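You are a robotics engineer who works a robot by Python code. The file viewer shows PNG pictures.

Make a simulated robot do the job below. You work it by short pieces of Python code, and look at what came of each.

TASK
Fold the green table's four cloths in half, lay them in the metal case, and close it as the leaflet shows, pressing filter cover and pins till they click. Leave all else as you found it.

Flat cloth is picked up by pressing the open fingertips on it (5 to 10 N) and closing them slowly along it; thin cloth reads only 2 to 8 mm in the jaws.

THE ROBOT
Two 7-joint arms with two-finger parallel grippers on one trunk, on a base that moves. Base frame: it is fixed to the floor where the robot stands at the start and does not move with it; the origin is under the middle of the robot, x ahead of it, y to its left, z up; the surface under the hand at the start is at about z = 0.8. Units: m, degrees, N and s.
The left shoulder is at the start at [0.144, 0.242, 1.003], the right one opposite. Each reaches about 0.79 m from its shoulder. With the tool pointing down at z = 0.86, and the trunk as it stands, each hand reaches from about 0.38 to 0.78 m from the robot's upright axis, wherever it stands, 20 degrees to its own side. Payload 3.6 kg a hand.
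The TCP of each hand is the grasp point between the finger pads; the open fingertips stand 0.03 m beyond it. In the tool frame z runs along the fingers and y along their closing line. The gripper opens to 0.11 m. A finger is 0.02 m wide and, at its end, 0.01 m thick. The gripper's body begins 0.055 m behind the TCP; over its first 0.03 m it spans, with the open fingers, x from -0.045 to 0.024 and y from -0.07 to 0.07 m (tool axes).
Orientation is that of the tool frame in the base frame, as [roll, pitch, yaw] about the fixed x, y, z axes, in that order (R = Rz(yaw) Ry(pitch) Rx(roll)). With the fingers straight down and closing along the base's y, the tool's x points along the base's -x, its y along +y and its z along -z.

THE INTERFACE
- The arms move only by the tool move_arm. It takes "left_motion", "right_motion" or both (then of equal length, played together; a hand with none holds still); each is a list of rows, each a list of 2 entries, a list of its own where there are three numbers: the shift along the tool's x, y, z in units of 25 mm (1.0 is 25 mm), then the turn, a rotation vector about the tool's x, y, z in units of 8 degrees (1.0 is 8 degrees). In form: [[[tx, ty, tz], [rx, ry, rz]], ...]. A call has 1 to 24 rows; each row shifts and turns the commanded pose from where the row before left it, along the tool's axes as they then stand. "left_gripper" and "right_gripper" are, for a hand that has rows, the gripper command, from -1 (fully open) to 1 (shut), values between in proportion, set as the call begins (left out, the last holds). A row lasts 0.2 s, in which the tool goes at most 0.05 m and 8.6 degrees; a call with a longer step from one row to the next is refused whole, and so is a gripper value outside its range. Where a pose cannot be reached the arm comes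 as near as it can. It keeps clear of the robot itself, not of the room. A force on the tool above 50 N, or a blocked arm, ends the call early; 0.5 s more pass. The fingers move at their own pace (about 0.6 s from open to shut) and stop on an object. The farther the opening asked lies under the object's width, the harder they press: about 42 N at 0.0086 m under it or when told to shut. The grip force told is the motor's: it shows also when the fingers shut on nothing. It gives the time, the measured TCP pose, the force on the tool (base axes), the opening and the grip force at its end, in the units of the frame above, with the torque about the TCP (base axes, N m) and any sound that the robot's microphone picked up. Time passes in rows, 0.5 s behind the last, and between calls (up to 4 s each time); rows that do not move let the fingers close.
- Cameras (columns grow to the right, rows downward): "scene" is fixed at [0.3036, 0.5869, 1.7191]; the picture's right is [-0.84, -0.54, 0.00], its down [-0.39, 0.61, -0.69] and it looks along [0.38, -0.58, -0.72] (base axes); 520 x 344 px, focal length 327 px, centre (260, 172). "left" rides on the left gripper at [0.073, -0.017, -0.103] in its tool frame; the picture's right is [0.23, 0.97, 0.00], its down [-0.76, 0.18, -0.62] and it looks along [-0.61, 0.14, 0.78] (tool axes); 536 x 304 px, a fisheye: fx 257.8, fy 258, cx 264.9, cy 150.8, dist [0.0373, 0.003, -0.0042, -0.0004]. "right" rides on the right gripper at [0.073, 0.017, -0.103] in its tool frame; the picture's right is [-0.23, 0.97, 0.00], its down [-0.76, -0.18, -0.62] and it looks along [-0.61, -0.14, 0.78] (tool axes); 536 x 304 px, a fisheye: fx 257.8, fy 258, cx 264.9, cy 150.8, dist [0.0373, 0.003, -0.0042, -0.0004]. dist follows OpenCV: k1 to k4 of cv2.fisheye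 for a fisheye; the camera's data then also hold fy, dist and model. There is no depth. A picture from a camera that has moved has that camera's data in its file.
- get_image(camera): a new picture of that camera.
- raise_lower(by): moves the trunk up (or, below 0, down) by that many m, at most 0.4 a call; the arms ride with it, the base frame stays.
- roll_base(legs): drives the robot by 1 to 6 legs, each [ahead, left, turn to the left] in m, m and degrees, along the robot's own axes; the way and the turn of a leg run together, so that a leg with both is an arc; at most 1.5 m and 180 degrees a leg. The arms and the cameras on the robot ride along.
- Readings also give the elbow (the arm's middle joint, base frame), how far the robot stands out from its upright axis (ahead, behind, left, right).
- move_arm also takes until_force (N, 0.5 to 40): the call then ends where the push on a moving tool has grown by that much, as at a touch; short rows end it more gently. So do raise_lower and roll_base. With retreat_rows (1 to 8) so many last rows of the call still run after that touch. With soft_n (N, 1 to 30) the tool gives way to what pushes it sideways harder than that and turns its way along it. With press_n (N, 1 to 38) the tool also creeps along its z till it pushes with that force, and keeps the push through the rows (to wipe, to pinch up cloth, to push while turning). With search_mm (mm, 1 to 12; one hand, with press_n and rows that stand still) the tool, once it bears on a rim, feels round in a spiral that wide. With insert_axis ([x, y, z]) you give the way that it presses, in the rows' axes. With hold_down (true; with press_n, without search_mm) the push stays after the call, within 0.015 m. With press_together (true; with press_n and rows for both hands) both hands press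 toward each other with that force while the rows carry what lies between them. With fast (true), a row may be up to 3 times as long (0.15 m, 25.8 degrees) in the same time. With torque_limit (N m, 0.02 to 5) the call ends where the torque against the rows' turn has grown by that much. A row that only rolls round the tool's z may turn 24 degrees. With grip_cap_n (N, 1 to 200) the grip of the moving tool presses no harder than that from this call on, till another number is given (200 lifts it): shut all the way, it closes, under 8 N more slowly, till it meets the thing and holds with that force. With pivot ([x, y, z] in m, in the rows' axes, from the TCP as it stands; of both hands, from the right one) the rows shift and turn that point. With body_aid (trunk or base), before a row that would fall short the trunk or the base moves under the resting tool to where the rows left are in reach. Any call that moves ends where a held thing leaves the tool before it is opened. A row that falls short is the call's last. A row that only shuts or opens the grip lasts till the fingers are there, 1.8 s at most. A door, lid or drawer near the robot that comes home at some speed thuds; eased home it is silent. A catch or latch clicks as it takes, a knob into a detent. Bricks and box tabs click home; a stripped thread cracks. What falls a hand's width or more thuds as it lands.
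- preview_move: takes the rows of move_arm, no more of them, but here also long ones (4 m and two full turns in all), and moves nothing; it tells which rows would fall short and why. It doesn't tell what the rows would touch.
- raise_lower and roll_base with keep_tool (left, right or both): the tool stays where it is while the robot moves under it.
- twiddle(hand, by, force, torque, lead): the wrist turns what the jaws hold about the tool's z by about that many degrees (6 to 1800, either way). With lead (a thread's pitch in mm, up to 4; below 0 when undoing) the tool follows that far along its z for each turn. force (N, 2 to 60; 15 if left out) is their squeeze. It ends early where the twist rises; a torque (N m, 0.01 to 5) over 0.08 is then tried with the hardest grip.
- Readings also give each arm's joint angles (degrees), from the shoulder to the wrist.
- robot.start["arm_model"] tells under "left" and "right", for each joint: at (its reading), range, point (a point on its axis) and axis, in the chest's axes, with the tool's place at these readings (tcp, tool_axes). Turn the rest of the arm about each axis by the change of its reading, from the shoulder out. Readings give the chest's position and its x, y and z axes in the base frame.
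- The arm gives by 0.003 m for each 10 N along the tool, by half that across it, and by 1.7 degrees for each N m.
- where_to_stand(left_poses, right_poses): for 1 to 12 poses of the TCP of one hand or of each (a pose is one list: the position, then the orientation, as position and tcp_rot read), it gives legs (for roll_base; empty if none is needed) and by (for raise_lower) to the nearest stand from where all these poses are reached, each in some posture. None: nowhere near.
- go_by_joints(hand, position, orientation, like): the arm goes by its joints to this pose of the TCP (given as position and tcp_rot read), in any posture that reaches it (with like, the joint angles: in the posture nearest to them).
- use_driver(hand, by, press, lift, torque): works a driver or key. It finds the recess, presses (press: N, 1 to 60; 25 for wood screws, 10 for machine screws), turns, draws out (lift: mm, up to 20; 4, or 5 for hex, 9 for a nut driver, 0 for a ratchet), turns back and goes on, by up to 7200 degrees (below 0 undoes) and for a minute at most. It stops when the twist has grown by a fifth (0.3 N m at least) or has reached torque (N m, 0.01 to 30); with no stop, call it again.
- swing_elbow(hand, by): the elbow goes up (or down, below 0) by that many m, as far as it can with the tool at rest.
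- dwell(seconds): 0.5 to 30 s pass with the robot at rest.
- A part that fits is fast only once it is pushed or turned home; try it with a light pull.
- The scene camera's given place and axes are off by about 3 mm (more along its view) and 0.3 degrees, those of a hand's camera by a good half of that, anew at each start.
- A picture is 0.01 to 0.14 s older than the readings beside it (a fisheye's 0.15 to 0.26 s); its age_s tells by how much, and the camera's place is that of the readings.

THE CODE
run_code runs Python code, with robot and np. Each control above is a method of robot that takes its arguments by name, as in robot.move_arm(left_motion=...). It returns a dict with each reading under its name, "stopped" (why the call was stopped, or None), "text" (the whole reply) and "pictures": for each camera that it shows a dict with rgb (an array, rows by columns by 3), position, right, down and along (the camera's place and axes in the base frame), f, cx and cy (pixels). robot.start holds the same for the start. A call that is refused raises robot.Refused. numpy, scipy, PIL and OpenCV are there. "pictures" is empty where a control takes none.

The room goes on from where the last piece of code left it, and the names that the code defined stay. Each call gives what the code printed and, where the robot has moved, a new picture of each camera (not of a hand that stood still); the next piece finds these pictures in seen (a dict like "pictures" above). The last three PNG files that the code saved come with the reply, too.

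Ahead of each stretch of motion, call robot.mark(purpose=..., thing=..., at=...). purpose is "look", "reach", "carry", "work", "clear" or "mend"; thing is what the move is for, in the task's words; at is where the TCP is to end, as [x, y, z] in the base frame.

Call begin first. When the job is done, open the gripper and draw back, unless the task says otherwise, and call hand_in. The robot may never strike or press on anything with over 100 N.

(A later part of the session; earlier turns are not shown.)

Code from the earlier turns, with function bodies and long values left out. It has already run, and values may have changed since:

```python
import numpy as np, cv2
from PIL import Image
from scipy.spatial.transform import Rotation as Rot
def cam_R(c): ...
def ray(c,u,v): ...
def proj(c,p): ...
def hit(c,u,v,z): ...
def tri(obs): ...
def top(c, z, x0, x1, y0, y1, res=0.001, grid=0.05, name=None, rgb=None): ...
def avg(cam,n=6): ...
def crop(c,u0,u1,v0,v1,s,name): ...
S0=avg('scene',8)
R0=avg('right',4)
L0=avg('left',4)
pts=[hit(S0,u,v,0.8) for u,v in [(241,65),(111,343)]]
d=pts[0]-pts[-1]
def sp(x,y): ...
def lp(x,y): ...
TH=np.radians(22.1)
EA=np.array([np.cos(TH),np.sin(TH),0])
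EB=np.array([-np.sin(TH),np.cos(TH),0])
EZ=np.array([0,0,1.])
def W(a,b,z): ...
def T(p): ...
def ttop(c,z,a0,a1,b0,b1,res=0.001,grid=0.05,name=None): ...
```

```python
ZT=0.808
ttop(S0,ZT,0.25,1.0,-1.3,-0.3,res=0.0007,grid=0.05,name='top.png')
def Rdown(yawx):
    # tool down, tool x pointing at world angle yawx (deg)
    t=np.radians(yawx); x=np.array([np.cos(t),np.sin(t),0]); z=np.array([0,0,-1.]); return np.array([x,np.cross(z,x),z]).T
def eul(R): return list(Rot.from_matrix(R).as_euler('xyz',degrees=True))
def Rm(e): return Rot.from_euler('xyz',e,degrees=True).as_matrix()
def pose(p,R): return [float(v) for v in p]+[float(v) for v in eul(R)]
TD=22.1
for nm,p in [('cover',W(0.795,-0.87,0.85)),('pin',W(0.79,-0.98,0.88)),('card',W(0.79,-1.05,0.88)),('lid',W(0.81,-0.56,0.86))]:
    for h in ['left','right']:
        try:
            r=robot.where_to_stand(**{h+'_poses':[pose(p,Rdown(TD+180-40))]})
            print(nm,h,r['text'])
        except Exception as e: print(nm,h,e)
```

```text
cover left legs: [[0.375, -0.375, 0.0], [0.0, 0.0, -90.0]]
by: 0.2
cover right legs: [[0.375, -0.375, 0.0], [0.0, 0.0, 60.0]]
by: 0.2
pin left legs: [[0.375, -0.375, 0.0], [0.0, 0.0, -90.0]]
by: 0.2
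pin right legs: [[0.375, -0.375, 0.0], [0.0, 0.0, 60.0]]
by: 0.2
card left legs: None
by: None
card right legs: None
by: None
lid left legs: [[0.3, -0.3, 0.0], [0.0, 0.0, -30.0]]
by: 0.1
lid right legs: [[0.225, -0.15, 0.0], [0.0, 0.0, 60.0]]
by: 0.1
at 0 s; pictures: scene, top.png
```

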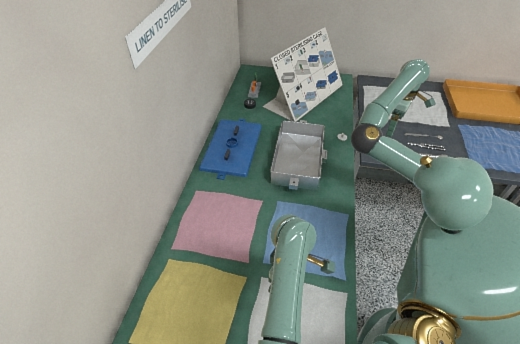

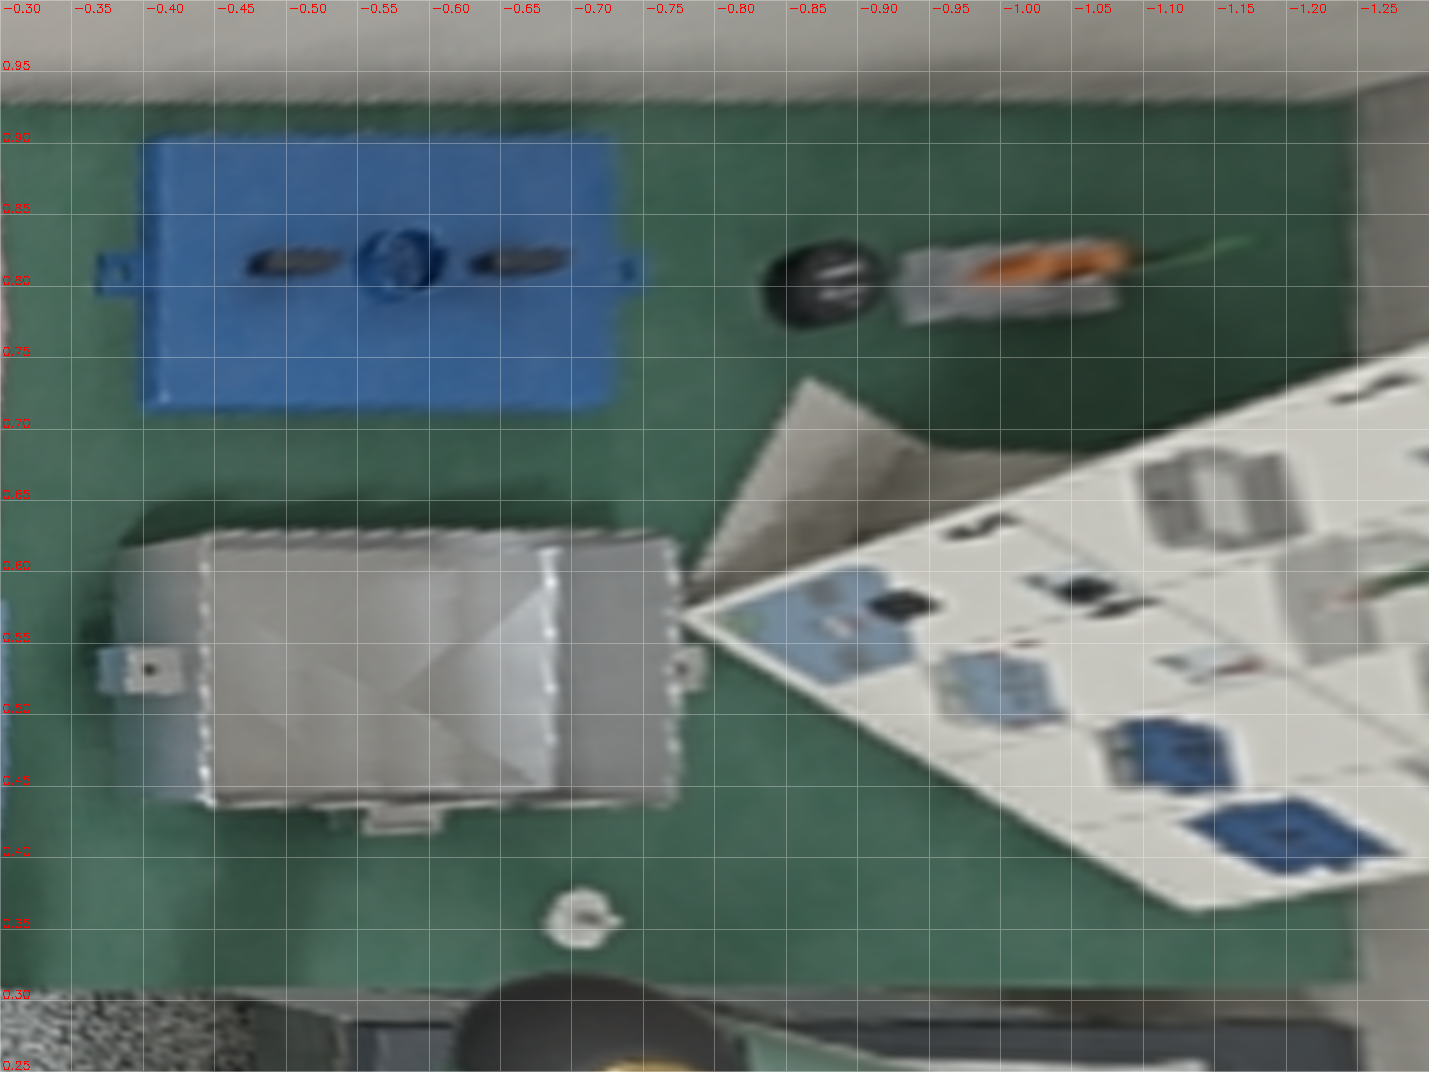

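```python
ST={k:v for k,v in robot.start.items() if k!='pictures'}
def upd(r):
    for k,v in r.items():
        if k not in('pictures','text'): ST[k]=v
    return r
def cur(h): return np.array(ST[h+'_position'],float),Rm(ST[h+'_tcp_rot'])
def rows_between(seq):
    out=[]
    for (p0,R0_),(p1,R1_) in zip(seq[:-1],seq[1:]):
        t=R0_.T@(np.asarray(p1)-np.asarray(p0))/0.025
        r=Rot.from_matrix(R0_.T@R1_).as_rotvec(degrees=True)/8
        out.append([[float(x) for x in t],[float(x) for x in r]])
    return out
def prev(h,p,R):
    return robot.preview_move(**{h+'_motion':rows_between([cur(h),(p,R)])})['text']
for x in [0.70,0.74,0.78,0.82,0.86,0.9,0.95,1.0]:
    print(x,prev('right',np.array([x,-0.242,0.88]),Rdown(180)))
```

```text
0.7 every row is in reach
0.74 every row is in reach
0.78 right hand would fall short: row 1 (row 1: the arm is stretched; short by 0.046 m and 0.0 degrees; no clear posture reaches the last pose from here; it does with the base 0.1 m ahead and 0.0 to the left; it does with the tool turned by [0.0, -30.0, 0.0] degrees about the base axes; with body_aid the robot looks for a place from which the rows are in reach)
0.82 right hand would fall short: row 1 (row 1: the arm is stretched; short by 0.096 m and 0.0 degrees; no clear posture reaches the last pose from here; it does with the base 0.2 m ahead and 0.0 to the left; with body_aid the robot looks for a place from which the rows are in reach)
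0.86 right hand would fall short: row 1 (row 1: the arm is stretched; short by 0.143 m and 0.0 degrees; no clear posture reaches the last pose from here; it does with the base 0.2 m ahead and 0.0 to the left; with body_aid the robot looks for a place from which the rows are in reach)
0.9 right hand would fall short: row 1 (row 1: the arm is stretched; short by 0.19 m and 0.0 degrees; no clear posture reaches the last pose from here; it does with the base 0.2 m ahead and 0.0 to the left; with body_aid the robot looks for a place from which the rows are in reach)
0.95 right hand would fall short: row 1 (row 1: the arm is stretched; short by 0.247 m and 0.0 degrees; no clear posture reaches the last pose from here; it does with the base 0.3 m ahead and 0.0 to the left; with body_aid the robot looks for a place from which the rows are in reach)
1.0 right hand would fall short: row 1 (row 1: the arm is stretched; short by 0.303 m and 0.0 degrees; no clear posture reaches the last pose from here; it does with the base 0.3 m ahead and 0.0 to the left; with body_aid the robot looks for a place from which the rows are in reach)
at 0 s; pictures: scene
```

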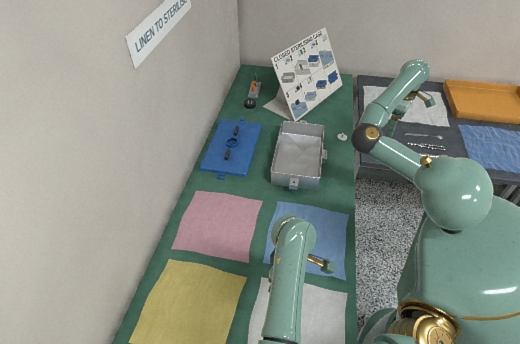

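```python
S0=avg('scene',20)
src=np.array([[240+(308+.5)/10-.5,15+(432+.5)/10-.5],[240+(852+.5)/10-.5,15+(120+.5)/10-.5],[240+(1027+.5)/10-.5,15+(697+.5)/10-.5],[240+(548+.5)/10-.5,15+(1068+.5)/10-.5]],np.float32)
dst=np.array([[0,0],[1400,0],[1400,1000],[0,1000]],np.float32)
H=cv2.getPerspectiveTransform(src,dst)
Image.fromarray(cv2.warpPerspective(S0['rgb'],H,(1400,1000),flags=cv2.INTER_LANCZOS4)).save('leaf.png')
crop(S0,340,520,130,344,6,'body.png')
# leaflet corners
bl=hit(S0,*src[3],ZT); br=hit(S0,*src[2],ZT); print(T(bl),T(br),np.linalg.norm(bl-br))
from scipy.optimize import least_squares
e=(br-bl)/np.linalg.norm(br-bl); n=np.cross(EZ,e)
def f(q):
    up=q[0]*n+q[1]*EZ
    return np.r_[proj(S0,bl+up)-src[0],proj(S0,br+up)-src[1]]
s=least_squares(f,[0.1,0.25]); print(s.x,s.fun); up=s.x[0]*n+s.x[1]*EZ
LEAF=np.array([bl,br,br+up,bl+up]); print(T(LEAF))
# grey table corner
print(T(tri([(S0,357.5,165.5),(R0,*lp(950,240))])[0]),tri([(S0,357.5,165.5),(R0,*lp(950,240))])[1])
crop(S0,230,290,60,120,20,'pins.png')
```

```text
[ 0.5706892  -0.77393746  0.808     ] [ 0.36129558 -1.13435521  0.808     ] 0.4168292720737707
[0.14993303 0.25651304] [-0.17189554 -0.05701117  0.17956562  0.08260174]
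[[ 0.5706892  -0.77393746  0.808     ]
 [ 0.36129558 -1.13435521  0.808     ]
 [ 0.49093744 -1.20967387  1.06451304]
 [ 0.70033106 -0.84925612  1.06451304]]
[ 0.2883199  -0.57293659  0.77675164] [array([-0.5, -0.4]), array([-0.1, -1.9])]
at 0 s; pictures: leaf.png, body.png, pins.png
```

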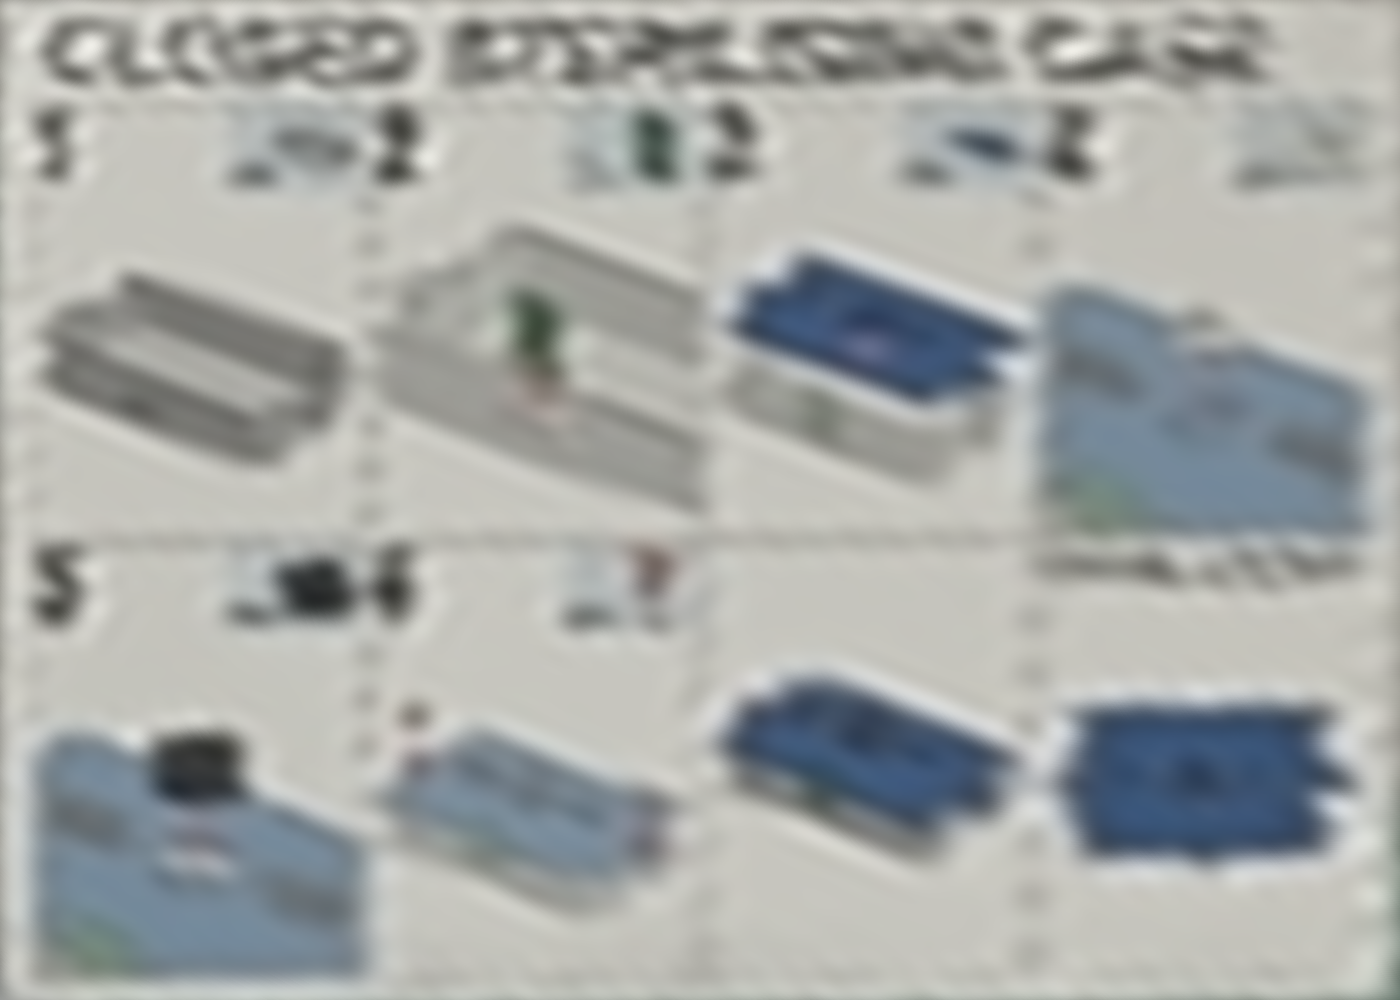

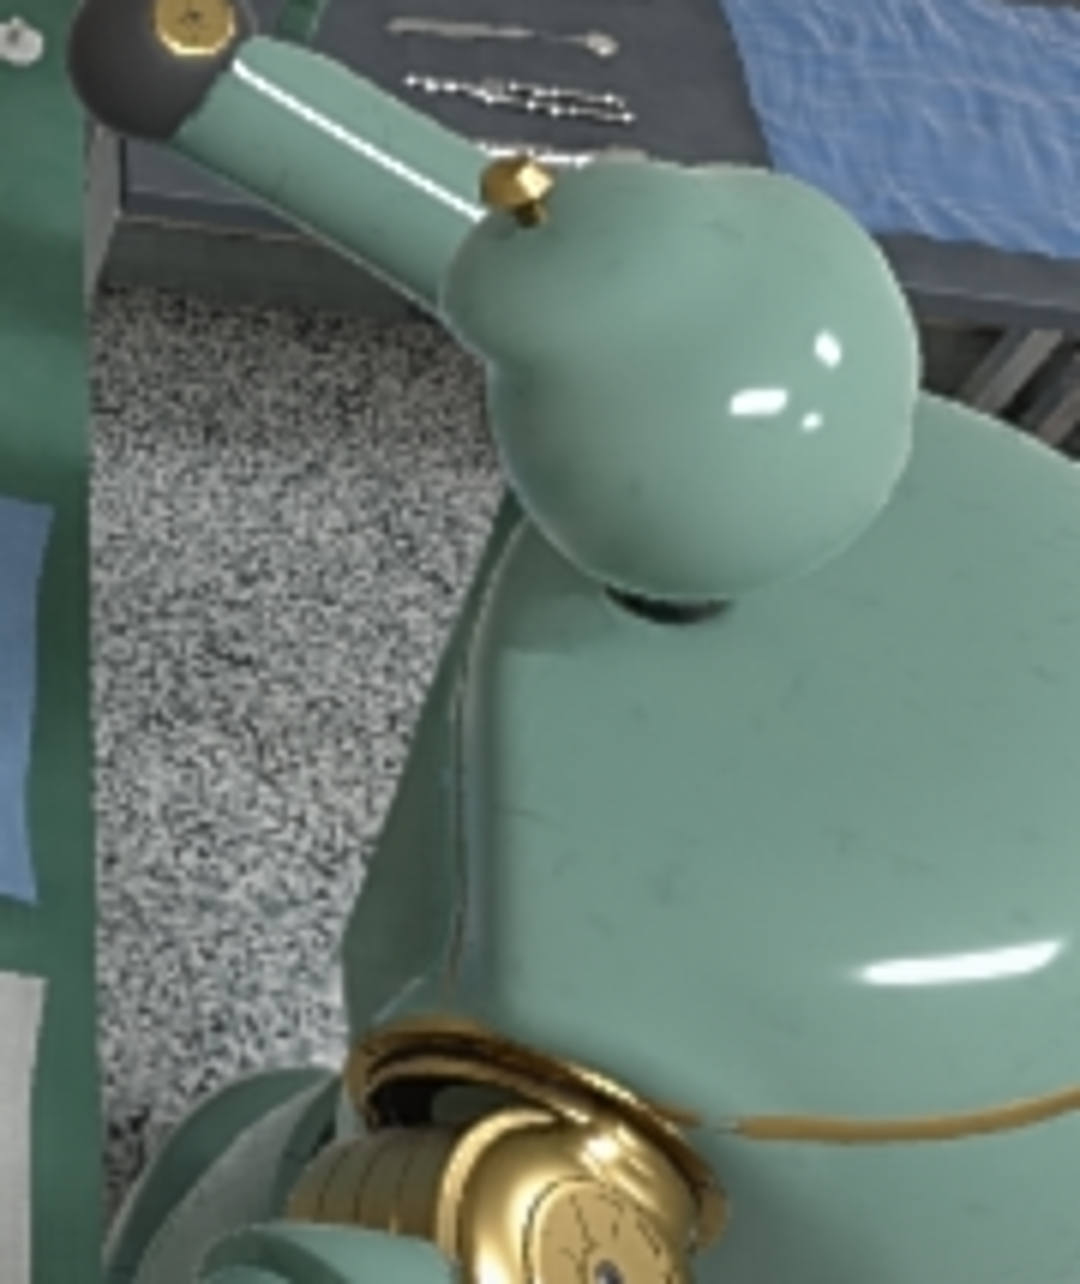

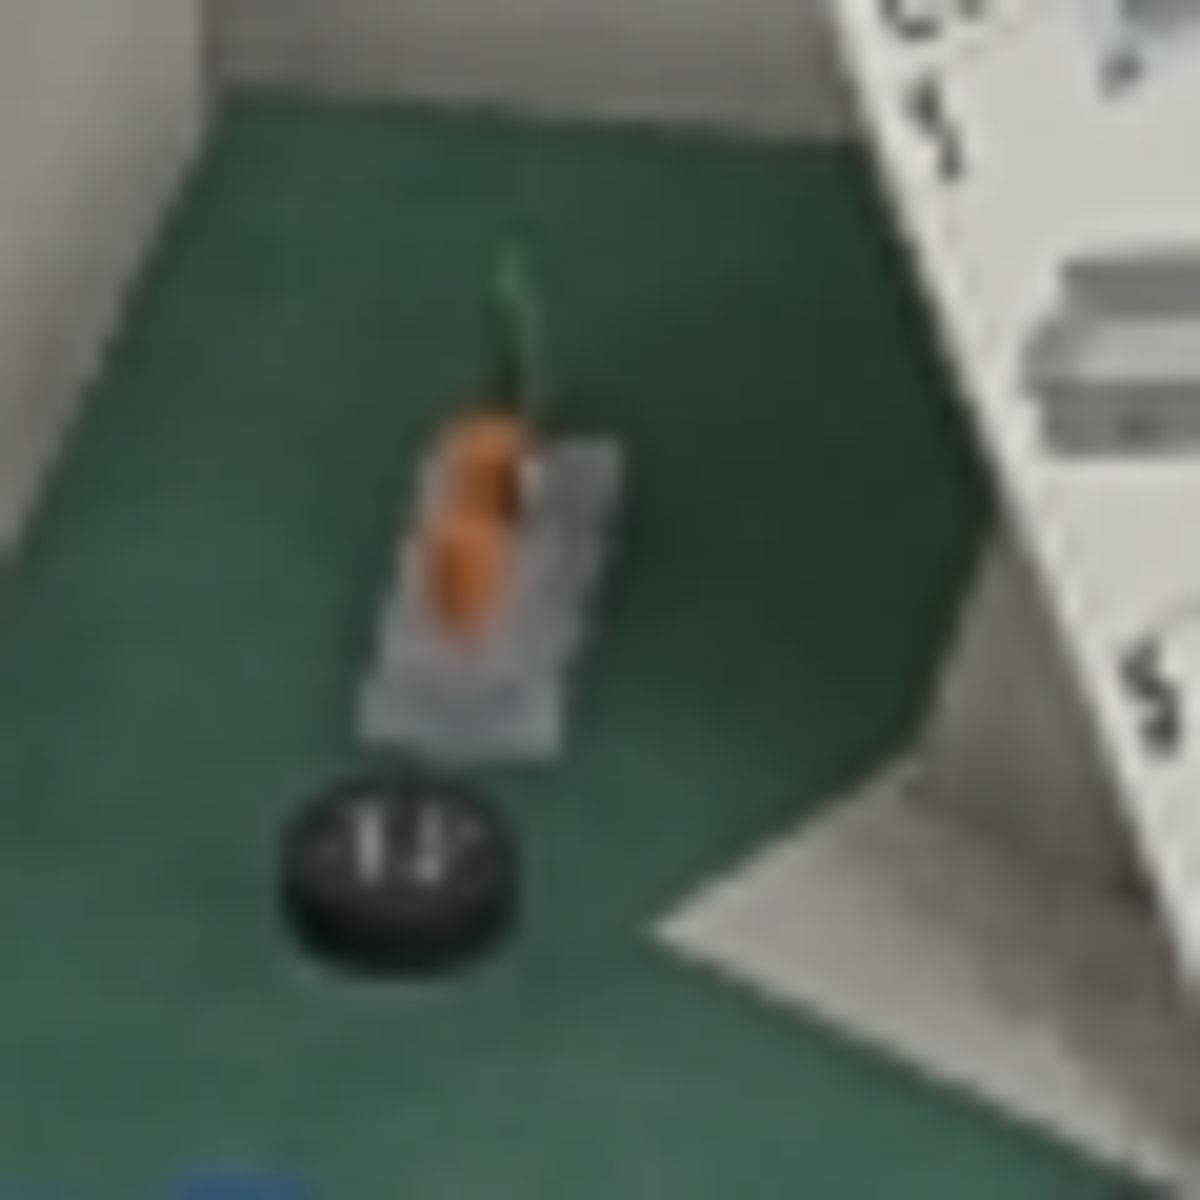

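```python
def wts(h,plist):
    r=robot.where_to_stand(**{h+'_poses':plist})
    if not r['legs']: return (r['legs'],r['by'])
    x,y,th=ST['robot x, y, heading']
    for l in r['legs']:
        t=np.radians(th); x+=l[0]*np.cos(t)-l[1]*np.sin(t); y+=l[0]*np.sin(t)+l[1]*np.cos(t); th+=l[2]
    return (np.round(T([x,y,0])[:2],3).tolist(),round(th-TD,1),r['by'])
for a in [0.7,0.8,0.85,0.9,0.95,1.0,1.05,1.1,1.15,1.2]:
    print(a,[wts(h,[pose(W(a,-0.1,0.88),Rdown(TD+180))]) for h in ['left','right']])
print()
for b in [-0.8,-0.9,-1.0,-1.1,-1.2,-1.25]:
    print(b,[wts(h,[pose(W(0.0,b,0.88),Rdown(TD+90))]) for h in ['left','right']])
```

```text
0.7 [([0.043, -0.1], -22.1, 0.0), ([0.169, 0.011], -7.1, 0.1)]
0.8 [([0.072, -0.03], -52.1, 0.0), ([0.072, -0.03], 37.9, 0.0)]
0.85 [([0.141, -0.058], -52.1, 0.1), ([0.169, 0.011], 37.9, 0.1)]
0.9 [([0.182, -0.156], -52.1, 0.1), ([0.169, 0.011], 37.9, 0.1)]
0.95 [([0.182, -0.156], -52.1, 0.1), ([0.182, -0.156], 67.9, 0.1)]
1.0 [([0.182, -0.156], -52.1, 0.1), ([0.182, -0.156], 67.9, 0.1)]
1.05 [(None, None), (None, None)]
1.1 [(None, None), (None, None)]
1.15 [(None, None), (None, None)]
1.2 [(None, None), (None, None)]

-0.8 [([-0.167, -0.419], -52.1, 0.1), ([-0.026, -0.072], -22.1, 0.0)]
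-0.9 [([-0.208, -0.321], -82.1, 0.0), ([0.015, -0.169], -22.1, 0.0)]
-1.0 [([-0.208, -0.321], -112.1, 0.0), ([0.056, -0.267], -22.1, 0.0)]
-1.1 [([-0.195, -0.488], -112.1, 0.2), ([-0.07, -0.378], -22.1, 0.1)]
-1.2 [(None, None), ([-0.098, -0.447], -22.1, 0.1)]
-1.25 [(None, None), ([-0.098, -0.447], -22.1, 0.1)]
at 0 s; pictures: scene
```

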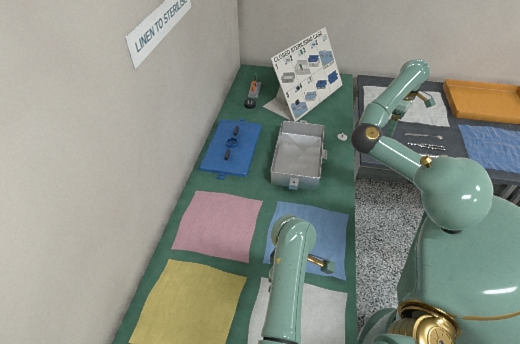

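```python
def base_T():
    x,y,th=ST['robot x, y, heading']; t=T([x,y,0]); return np.array([t[0],t[1],th-TD])
def leg_to(a,b,hd,frm=None):
    a0,b0,h0=base_T() if frm is None else frm
    t=np.radians(h0); d=np.array([[np.cos(t),np.sin(t)],[-np.sin(t),np.cos(t)]])@np.array([a-a0,b-b0])
    th=np.radians(hd-h0)
    if abs(th)>1e-4:
        V=np.array([[np.sin(th),-(1-np.cos(th))],[1-np.cos(th),np.sin(th)]])/th; d=np.linalg.solve(V,d)
    return [float(d[0]),float(d[1]),float(hd-h0)]
def toT(R): return np.array([EA,EB,EZ])@R
def show(r=None):
    if r is not None and r.get('stopped'): print('STOPPED:',r['stopped'])
    if r is not None:
        for l in r['text'].split('\n'):
            if not any(l.startswith(s) for s in('left_','right_','time','chest','robot x','trunk','stands')): print('  >',l)
    print('t',ST['time'],'base',np.round(base_T(),3),'chest',np.round(T(ST['chest position']),3),'pitch',round(np.degrees(np.arcsin(-ST['chest axes'][0][2])),1),'travel',ST['trunk travel left (down, up)'],'out',ST['stands out'])
    for h in('left','right'):
        p,R=cur(h); Rt=toT(R)
        print(h,np.round(T(p),4),'x',np.round(Rt[:,0],3),'z',np.round(Rt[:,2],3),'F',np.round(T(ST[h+'_force']),1),'M',np.round(T(ST[h+'_torque']),2),'w',ST[h+'_grip_width'],ST[h+'_gripper_force'],'elb',np.round(T(ST[h+'_elbow']),3),'q',ST[h+'_joint angles'])
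robot.mark(purpose='reach',thing='white cloth',at=[float(v) for v in W(0.46,0.215,0.84)])
r=upd(robot.raise_lower(by=0.2)); show(r)
lg=leg_to(0.0,0.10,0.0); print(lg)
r=upd(robot.roll_base(legs=[lg])); show(r)
```

```text
t 3.0 base [ 2.00e-03 -2.00e-03 -2.21e+01] chest [ 0.044 -0.018  1.209] pitch 7.5 travel [-0.323, 0.44] out [0.5, 0.27, 0.53, 0.55]
left [0.5107 0.0572 1.1621] x [-0.928  0.371 -0.003] z [ 0.002 -0.005 -1.   ] F [-0.1  0.   0. ] M [-0.01 -0.02  0.01] w 0.11 0.0 elb [0.414 0.331 1.318] q [129.1, 49.8, -104.1, 105.5, 150.8, -116.0, 93.1]
right [ 0.2018 -0.597   1.2012] x [-0.928  0.373  0.003] z [-0.005 -0.002 -1.   ] F [-0.  -0.6 -0.5] M [ 0.08 -0.01  0.  ] w 0.11 0.1 elb [ 0.263 -0.341  1.27 ] q [106.9, -9.5, 66.7, 92.9, 16.0, 150.5, 29.6]
[-0.021838942165595353, 0.10038342941899311, 22.1]
t 4.7 base [-0.003  0.106 -0.3  ] chest [0.044 0.101 1.209] pitch 7.4 travel [-0.322, 0.441] out [0.5, 0.31, 0.53, 0.55]
left [0.4486 0.3459 1.1631] x [-1.    -0.003 -0.002] z [ 0.002 -0.003 -1.   ] F [ 0.2 -0.4 -0.2] M [0.03 0.02 0.  ] w 0.11 0.1 elb [0.258 0.563 1.318] q [129.1, 49.7, -104.1, 105.3, 150.9, -116.1, 93.1]
right [ 0.4071 -0.3763  1.2014] x [-1.    -0.003  0.003] z [-0.003 -0.007 -1.   ] F [-0.1 -0.4 -0.3] M [ 0.05 -0.01  0.  ] w 0.11 0.1 elb [ 0.369 -0.114  1.269] q [106.8, -9.5, 66.5, 92.9, 16.1, 150.4, 29.7]
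at 5 s; pictures: scene, right, left
```

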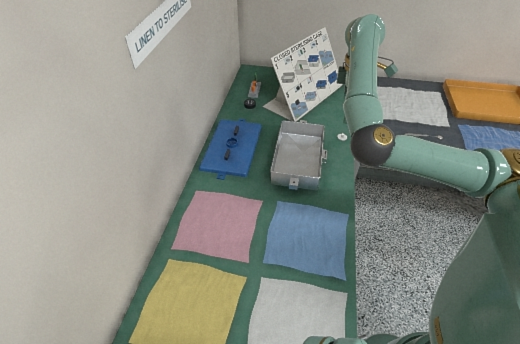

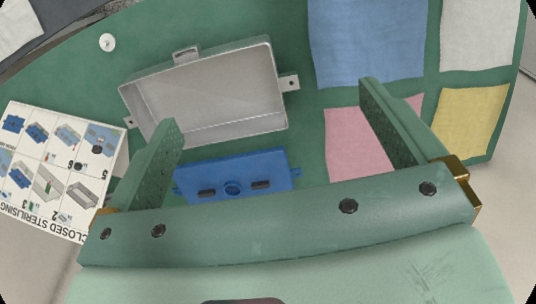

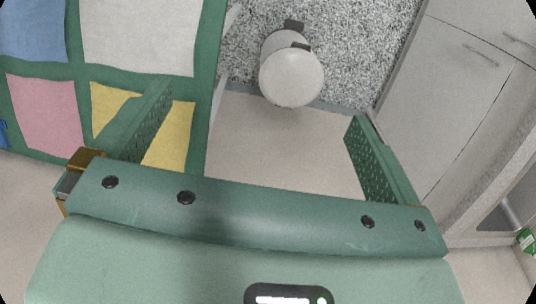

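```python
S1=avg('scene',10); R1=avg('right',8); L1=avg('left',6)
crop(R1,90,330,20,215,6,'R.png')
Image.fromarray(R1['rgb'][90:250,0:140][::-1,::-1]).resize((140*8,160*8),Image.BICUBIC).save('leaf.png')
crop(S1,255,345,110,200,14,'S.png')
```

```text
at 5 s; pictures: R.png, leaf.png, S.png
```

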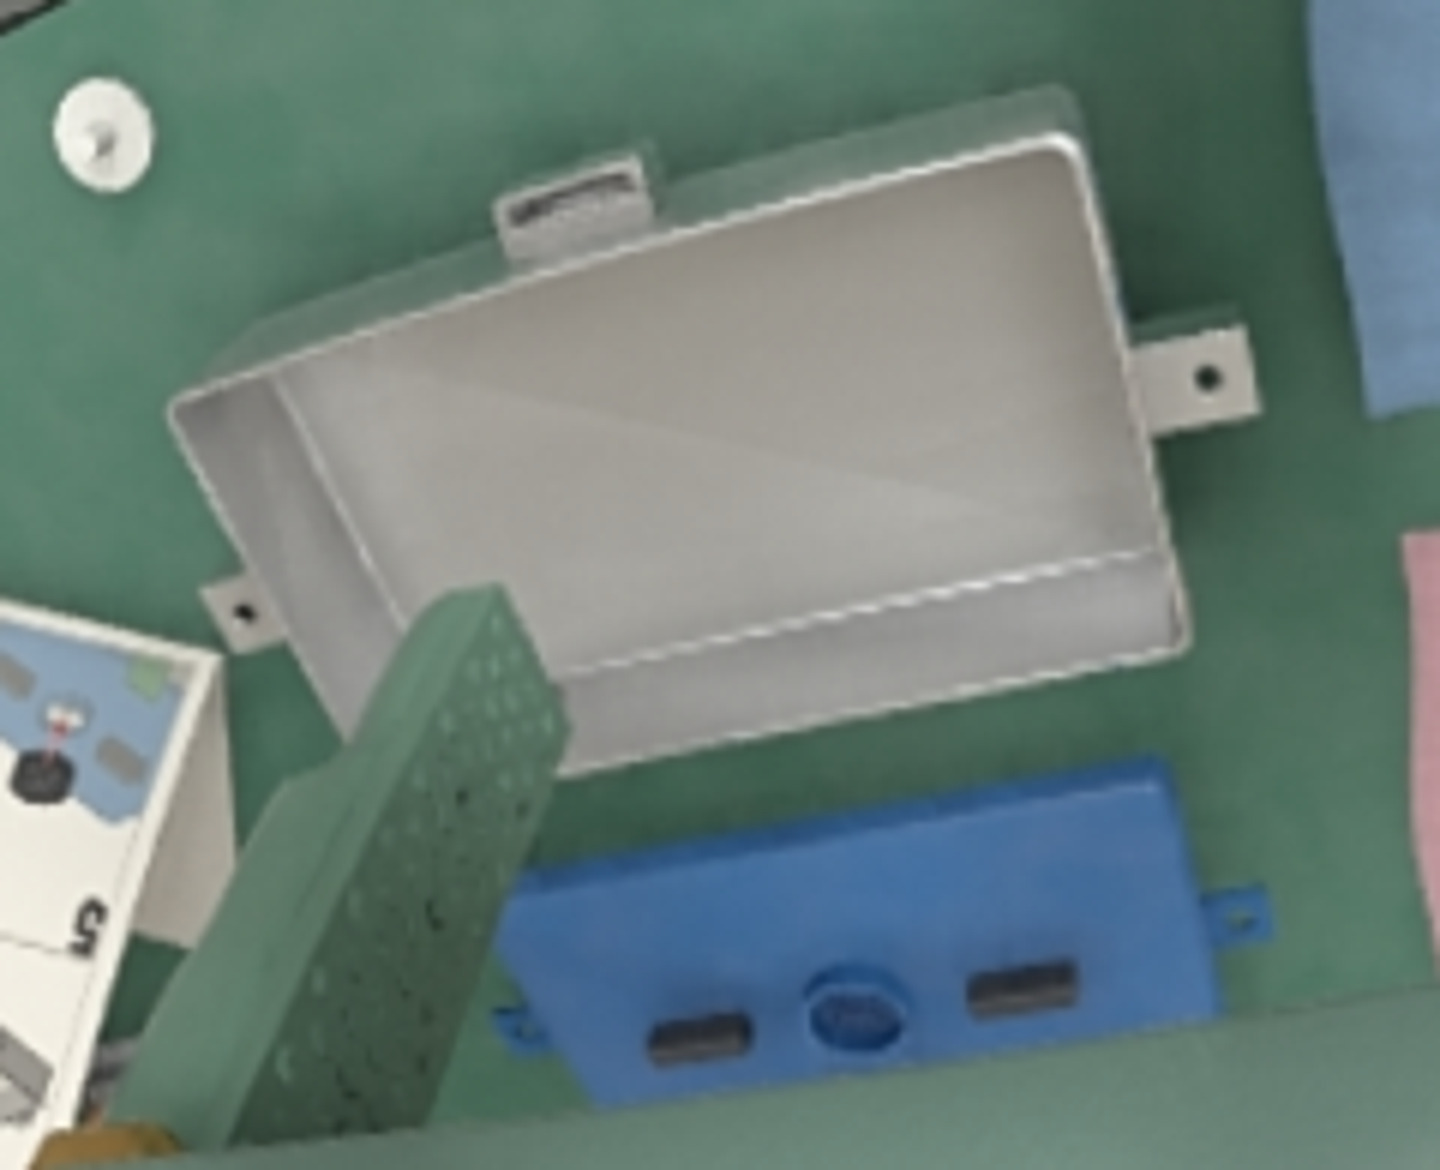

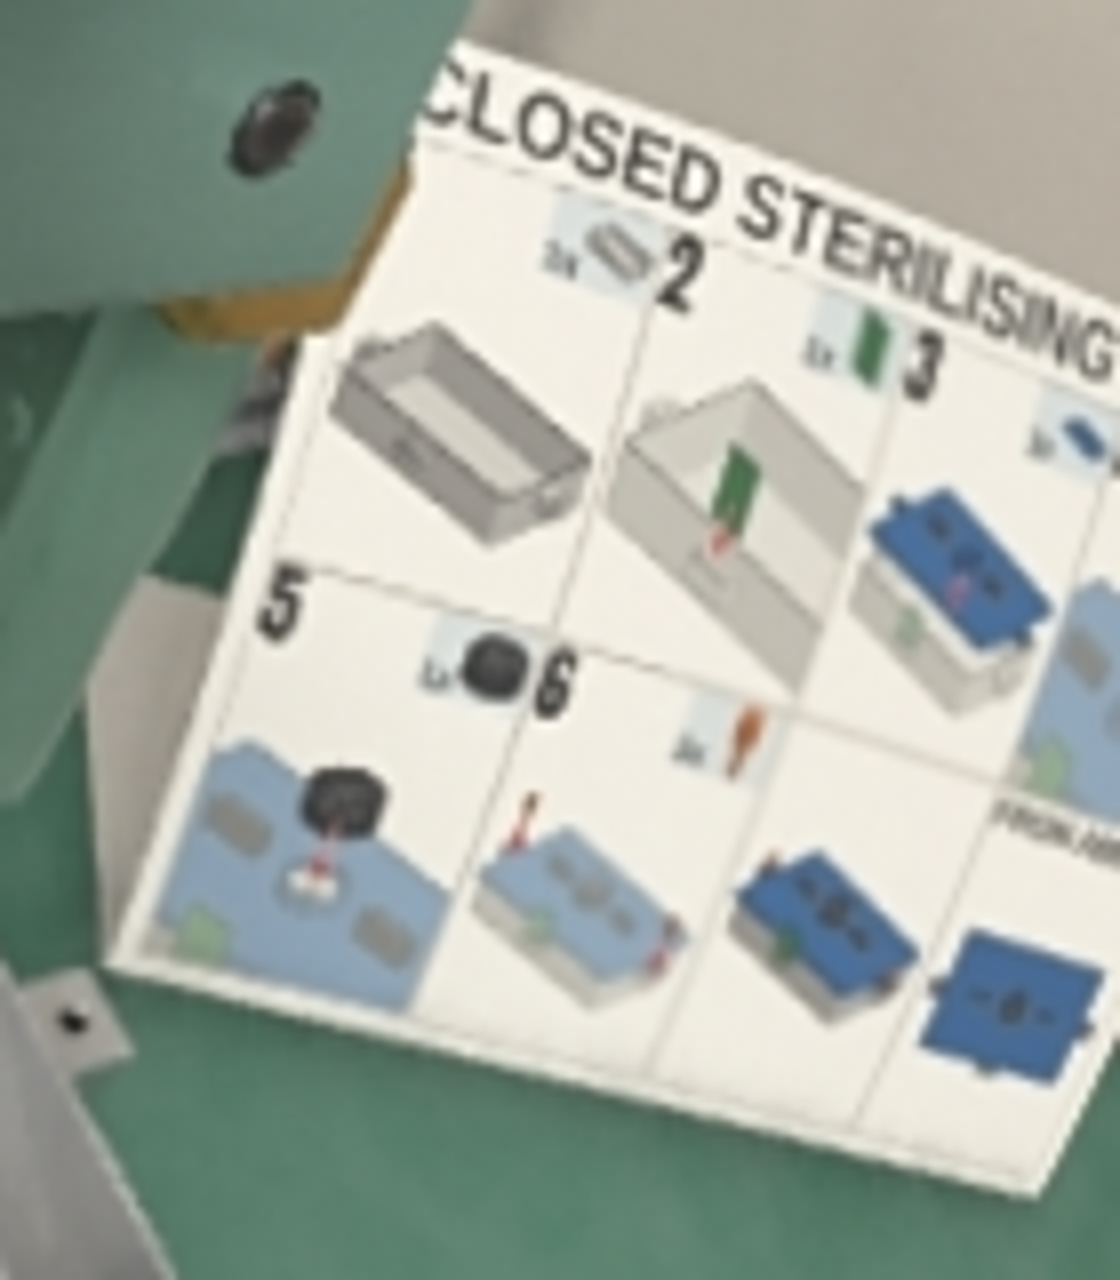

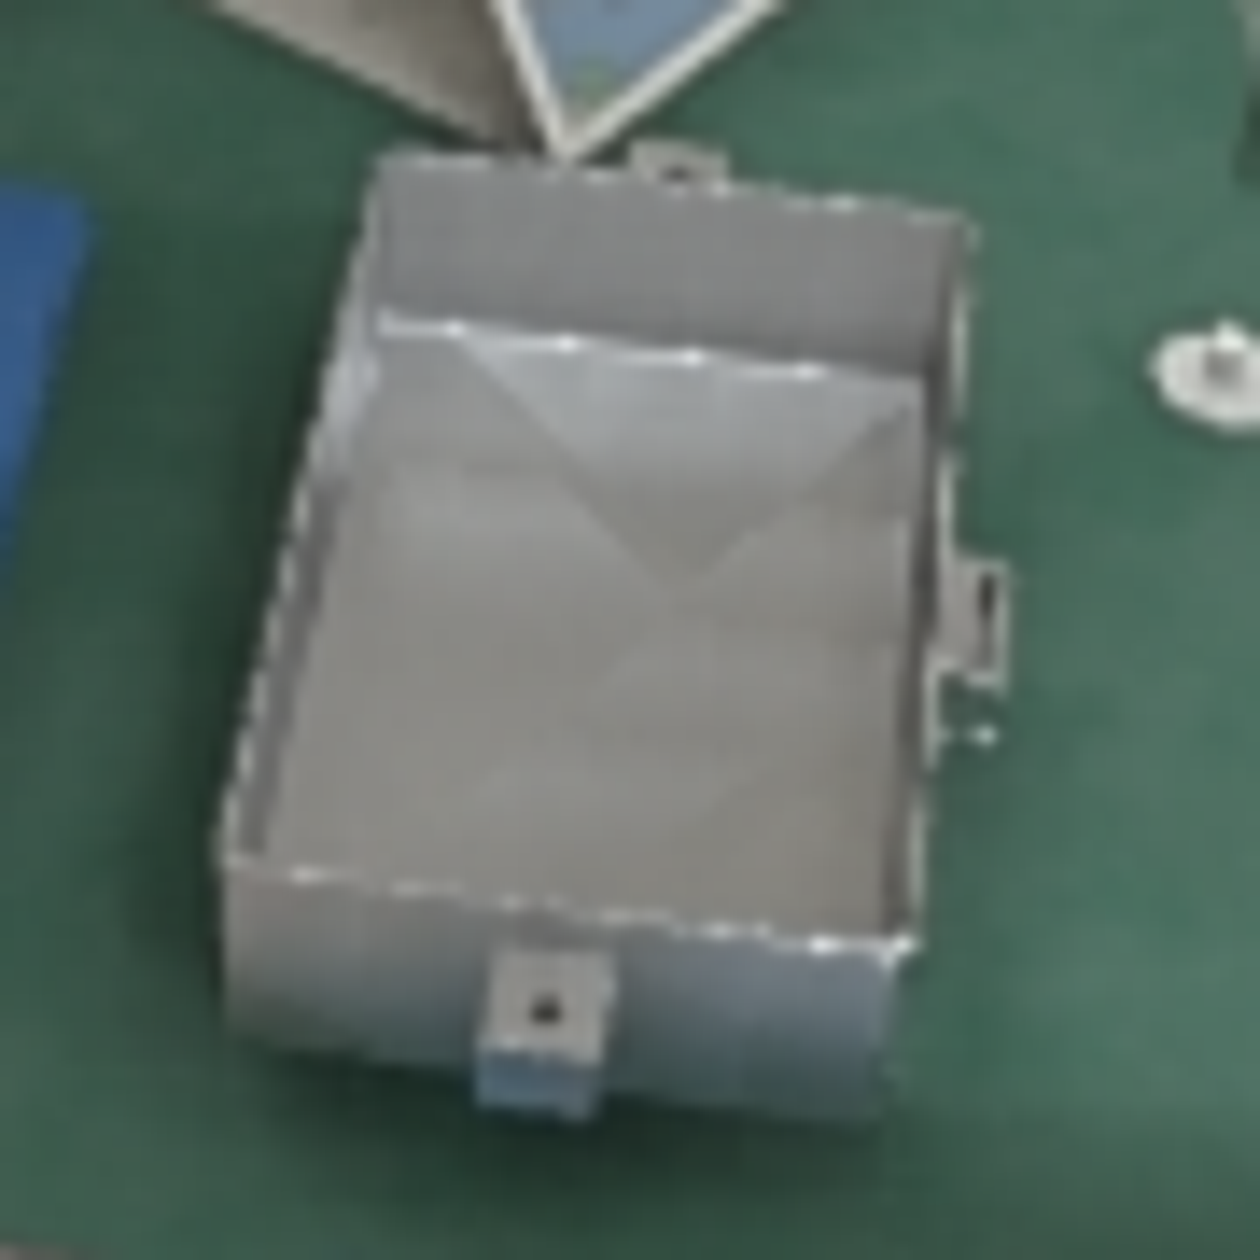

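```python
def cp(u0,v0,s): return lambda x,y:(u0+(x+.5)/s-.5,v0+(y+.5)/s-.5)
fr=cp(90,20,6); fs=cp(255,110,14)
for nm,s,rr in [('rim near-left',(918,945),(1075,130)),('rim near-right',(970,212),(165,405)),('rim far-left',(218,858),(1192,652)),('hole L',(545,1010),(1208,378)),('hole R',(678,177),(245,611)),('slot c1',(1010,562),(493,205)),('slot c2',(1002,688),(640,153))]:
    p,e=tri([(S1,*fs(*s)),(R1,*fr(*rr))]); print(nm,np.round(T(p),4),e)
print('holeL R0',T(tri([(R0,*lp(1498,471)),(R1,*fr(1208,378)),(S1,*fs(545,1010))])[0]))
a=ttop(R1,0.885,0.38,0.68,-0.78,-0.3,res=0.0005,grid=0.02)
b=ttop(S1,0.885,0.38,0.68,-0.78,-0.3,res=0.0005,grid=0.02)
Image.fromarray(np.vstack([a,b])).save('top.png')
a=ttop(S1,ZT,0.28,0.95,-0.35,0.3,res=0.001,grid=0.05)
b=ttop(L1,ZT,0.28,0.95,-0.35,0.3,res=0.001,grid=0.05)
c=ttop(R1,ZT,0.28,0.95,-0.35,0.3,res=0.001,grid=0.05)
Image.fromarray(np.hstack([a,b,c])).save('top2.png')
```

```text
rim near-left [ 0.4407 -0.3788  0.8796] [array([-0.2, -0.1]), array([-0.1, -0.4])]
rim near-right [ 0.4441 -0.6839  0.8773] [array([-0.4, -0.2]), array([-0. , -0.8])]
rim far-left [ 0.6184 -0.3784  0.8774] [array([-0.1, -0.1]), array([-0.1, -0.3])]
hole L [ 0.5305 -0.3567  0.8609] [array([-0.1, -0.1]), array([-0.1, -0.3])]
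hole R [ 0.5315 -0.708   0.8603] [array([-0.3, -0.3]), array([ 0.1, -0.9])]
slot c1 [ 0.4229 -0.5568  0.8538] [array([-0.3, -0.1]), array([-0.1, -0.7])]
slot c2 [ 0.4219 -0.5075  0.851 ] [array([-0.2, -0. ]), array([-0.1, -0.4])]
holeL R0 [ 0.52979647 -0.35580723  0.86014653]
at 5 s; pictures: top.png, top2.png
```

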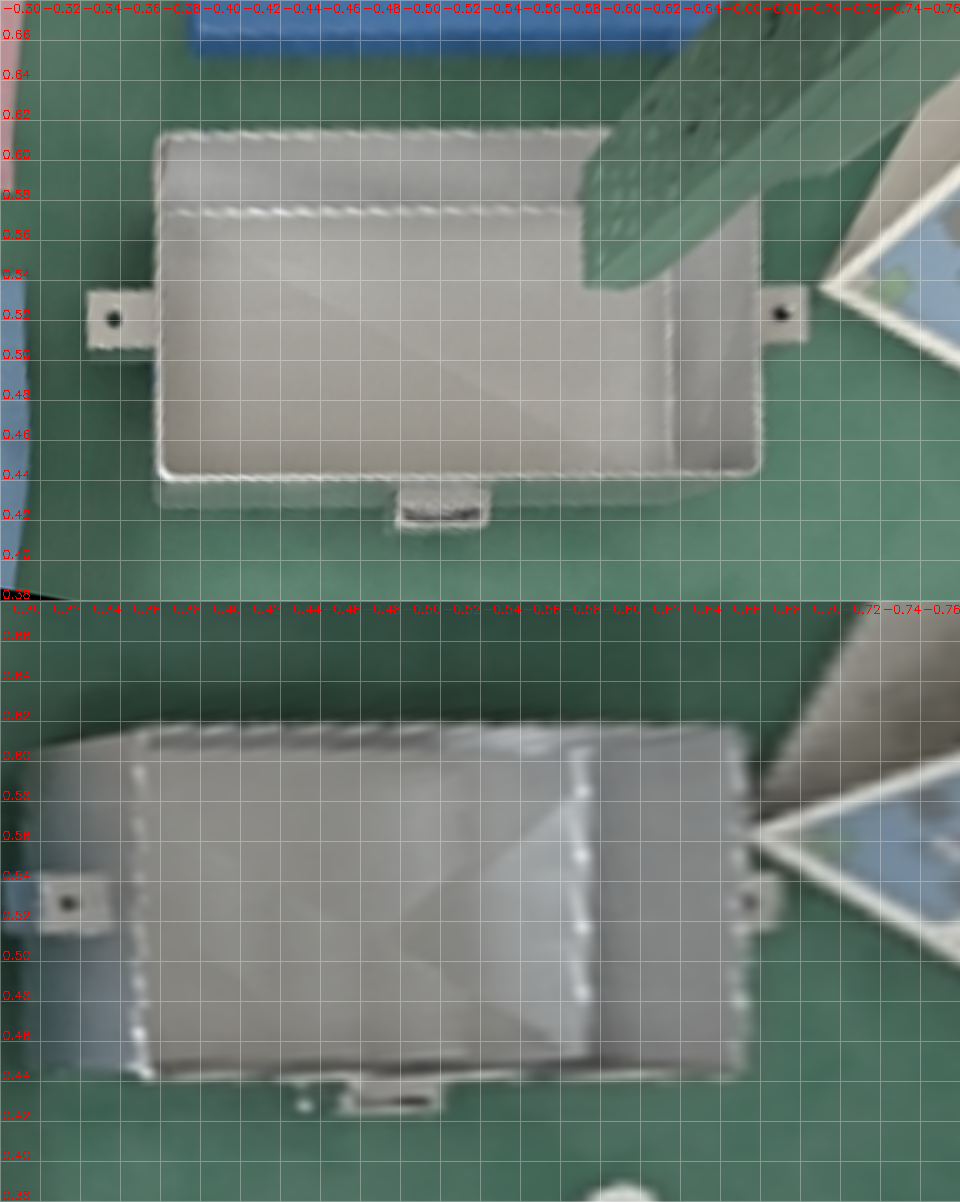

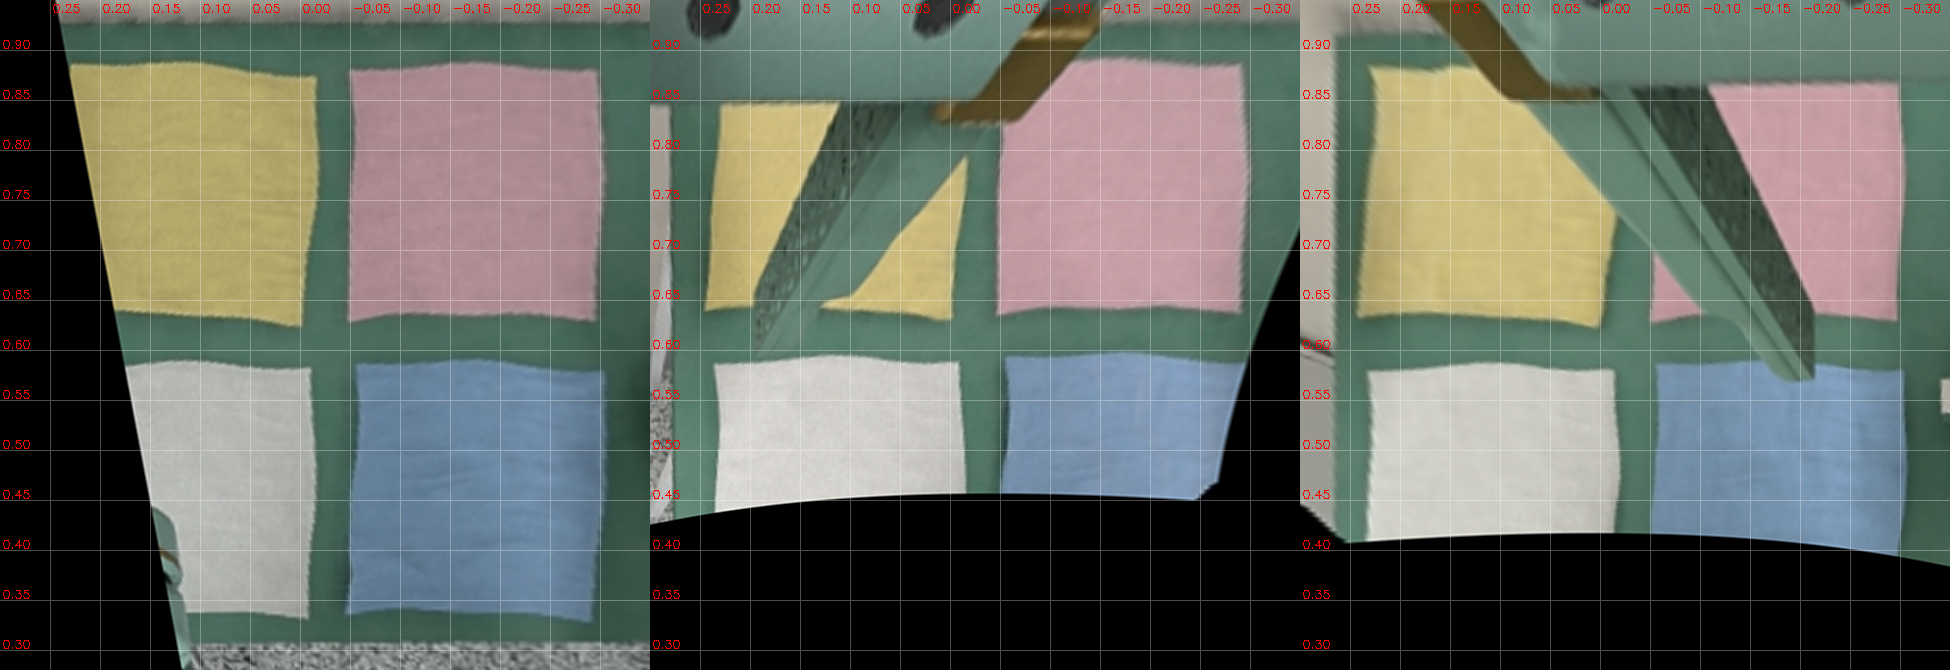

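```python
from scipy.interpolate import PchipInterpolator, CubicSpline
from scipy.spatial.transform import Slerp
MT=np.array([EA,EB,EZ]).T
def RT(yaw,tilt=(0,0,0)):
    # tool down, its x at table angle yaw; then turned by rotation vector tilt (deg) in table axes
    return Rot.from_rotvec(MT@np.radians(np.array(tilt,float))).as_matrix()@Rdown(TD+yaw)
def dense(seq,m=400):
    P=np.array([s[0] for s in seq]); Rs=Rot.from_matrix([s[1] for s in seq])
    d=np.maximum(np.linalg.norm(np.diff(P,axis=0),axis=1),1e-6)
    ang=(Rs[:-1].inv()*Rs[1:]).magnitude()
    k=np.r_[0,np.cumsum(np.maximum(d/0.05,np.degrees(ang)/8.6))]
    return k,P,Rs
def plan(ways,n=None,vmax=0.044,wmax=7.8,ease=True):
    # ways: {hand:[(p,R),...]} with equal numbers of waypoints; common timing
    seqs={h:[cur(h)]+list(w) for h,w in ways.items()}
    ks=[dense(s)[0] for s in seqs.values()]
    k=np.r_[0,np.cumsum(np.max([np.diff(x) for x in ks],0))]; k/=k[-1]
    fn={}
    for h,s in seqs.items():
        _,P,Rs=dense(s); fn[h]=(PchipInterpolator(k,P),Slerp(k,Rs))
    for N in ([n] if n else range(1,73)):
        w=np.ones(N)
        if ease and N>=4: w[0]=w[-1]=0.45
        if ease and N>=8: w[1]=w[-2]=0.85
        t=np.clip(np.r_[0,np.cumsum(w)]/w.sum(),0,1)
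        out={h:[(fn[h][0](x),fn[h][1](x).as_matrix()) for x in t] for h in fn}
        rows={h:rows_between(o) for h,o in out.items()}
        ok=all(np.linalg.norm(r[0])*0.025<=vmax and np.linalg.norm(r[1])*8<=wmax for rr in rows.values() for r in rr)
        if ok or n: return rows
    raise ValueError('too long')
def G(w): return float(np.clip(1-w/0.055,-1,1))
def pv(rows):
    n=len(next(iter(rows.values())))
    if n>24:
        rows={h:merge(r) for h,r in rows.items()}
    return n,robot.preview_move(**{h+'_motion':r for h,r in rows.items()})['text']
def merge(rr):
    out=[]
    for i in range(0,len(rr),2):
        p=np.zeros(3);R=np.eye(3)
        for r in rr[i:i+2]:
            p=p+R@np.array(r[0])*0.025; R=R@Rot.from_rotvec(np.array(r[1])*8,degrees=True).as_matrix()
        out+=rows_between([(np.zeros(3),np.eye(3)),(p,R)])
    return out
LAST={}
def run(rows,grip=None,quiet=False,**kw):
    n=len(next(iter(rows.values())))
    parts=int(np.ceil(n/24)); m=int(np.ceil(n/parts))
    for i in range(0,n,m):
        a={h+'_motion':r[i:i+m] for h,r in rows.items()}
        if grip:
            for h,g in grip.items(): a[h+'_gripper']=g
        r=upd(robot.move_arm(**a,**kw))
        LAST.update(r.get('pictures') or {})
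        if r['stopped']: break
    if not quiet: show(r)
    return r
def still(hs,n=1): return {h:[[[0,0,0],[0,0,0]]]*n for h in hs}
def mark(p,t,at): robot.mark(purpose=p,thing=t,at=[float(v) for v in at])
RL=RT(90); RR=RT(-90)
ca,cb,hw=0.459,0.11,0.098
rows=plan({'left':[(W(ca,cb+hw+0.01,0.97),RT(105)),(W(ca,cb+hw,0.89),RL)],'right':[(W(ca,cb-hw-0.03,0.97),RT(-105)),(W(ca,cb-hw,0.89),RR)]})
print(pv(rows))
```

```text
(16, 'right hand would fall short: row 6, 7, 8, 9, 10, 11, 12, 13, 14, 15 (row 6: joint 2, 3 at its end (1 is at the shoulder); short by 0.024 m and 4.0 degrees; another posture of the arm reaches the last pose; with body_aid the robot looks for a place from which the rows are in reach)')
at 5 s; pictures: scene
```

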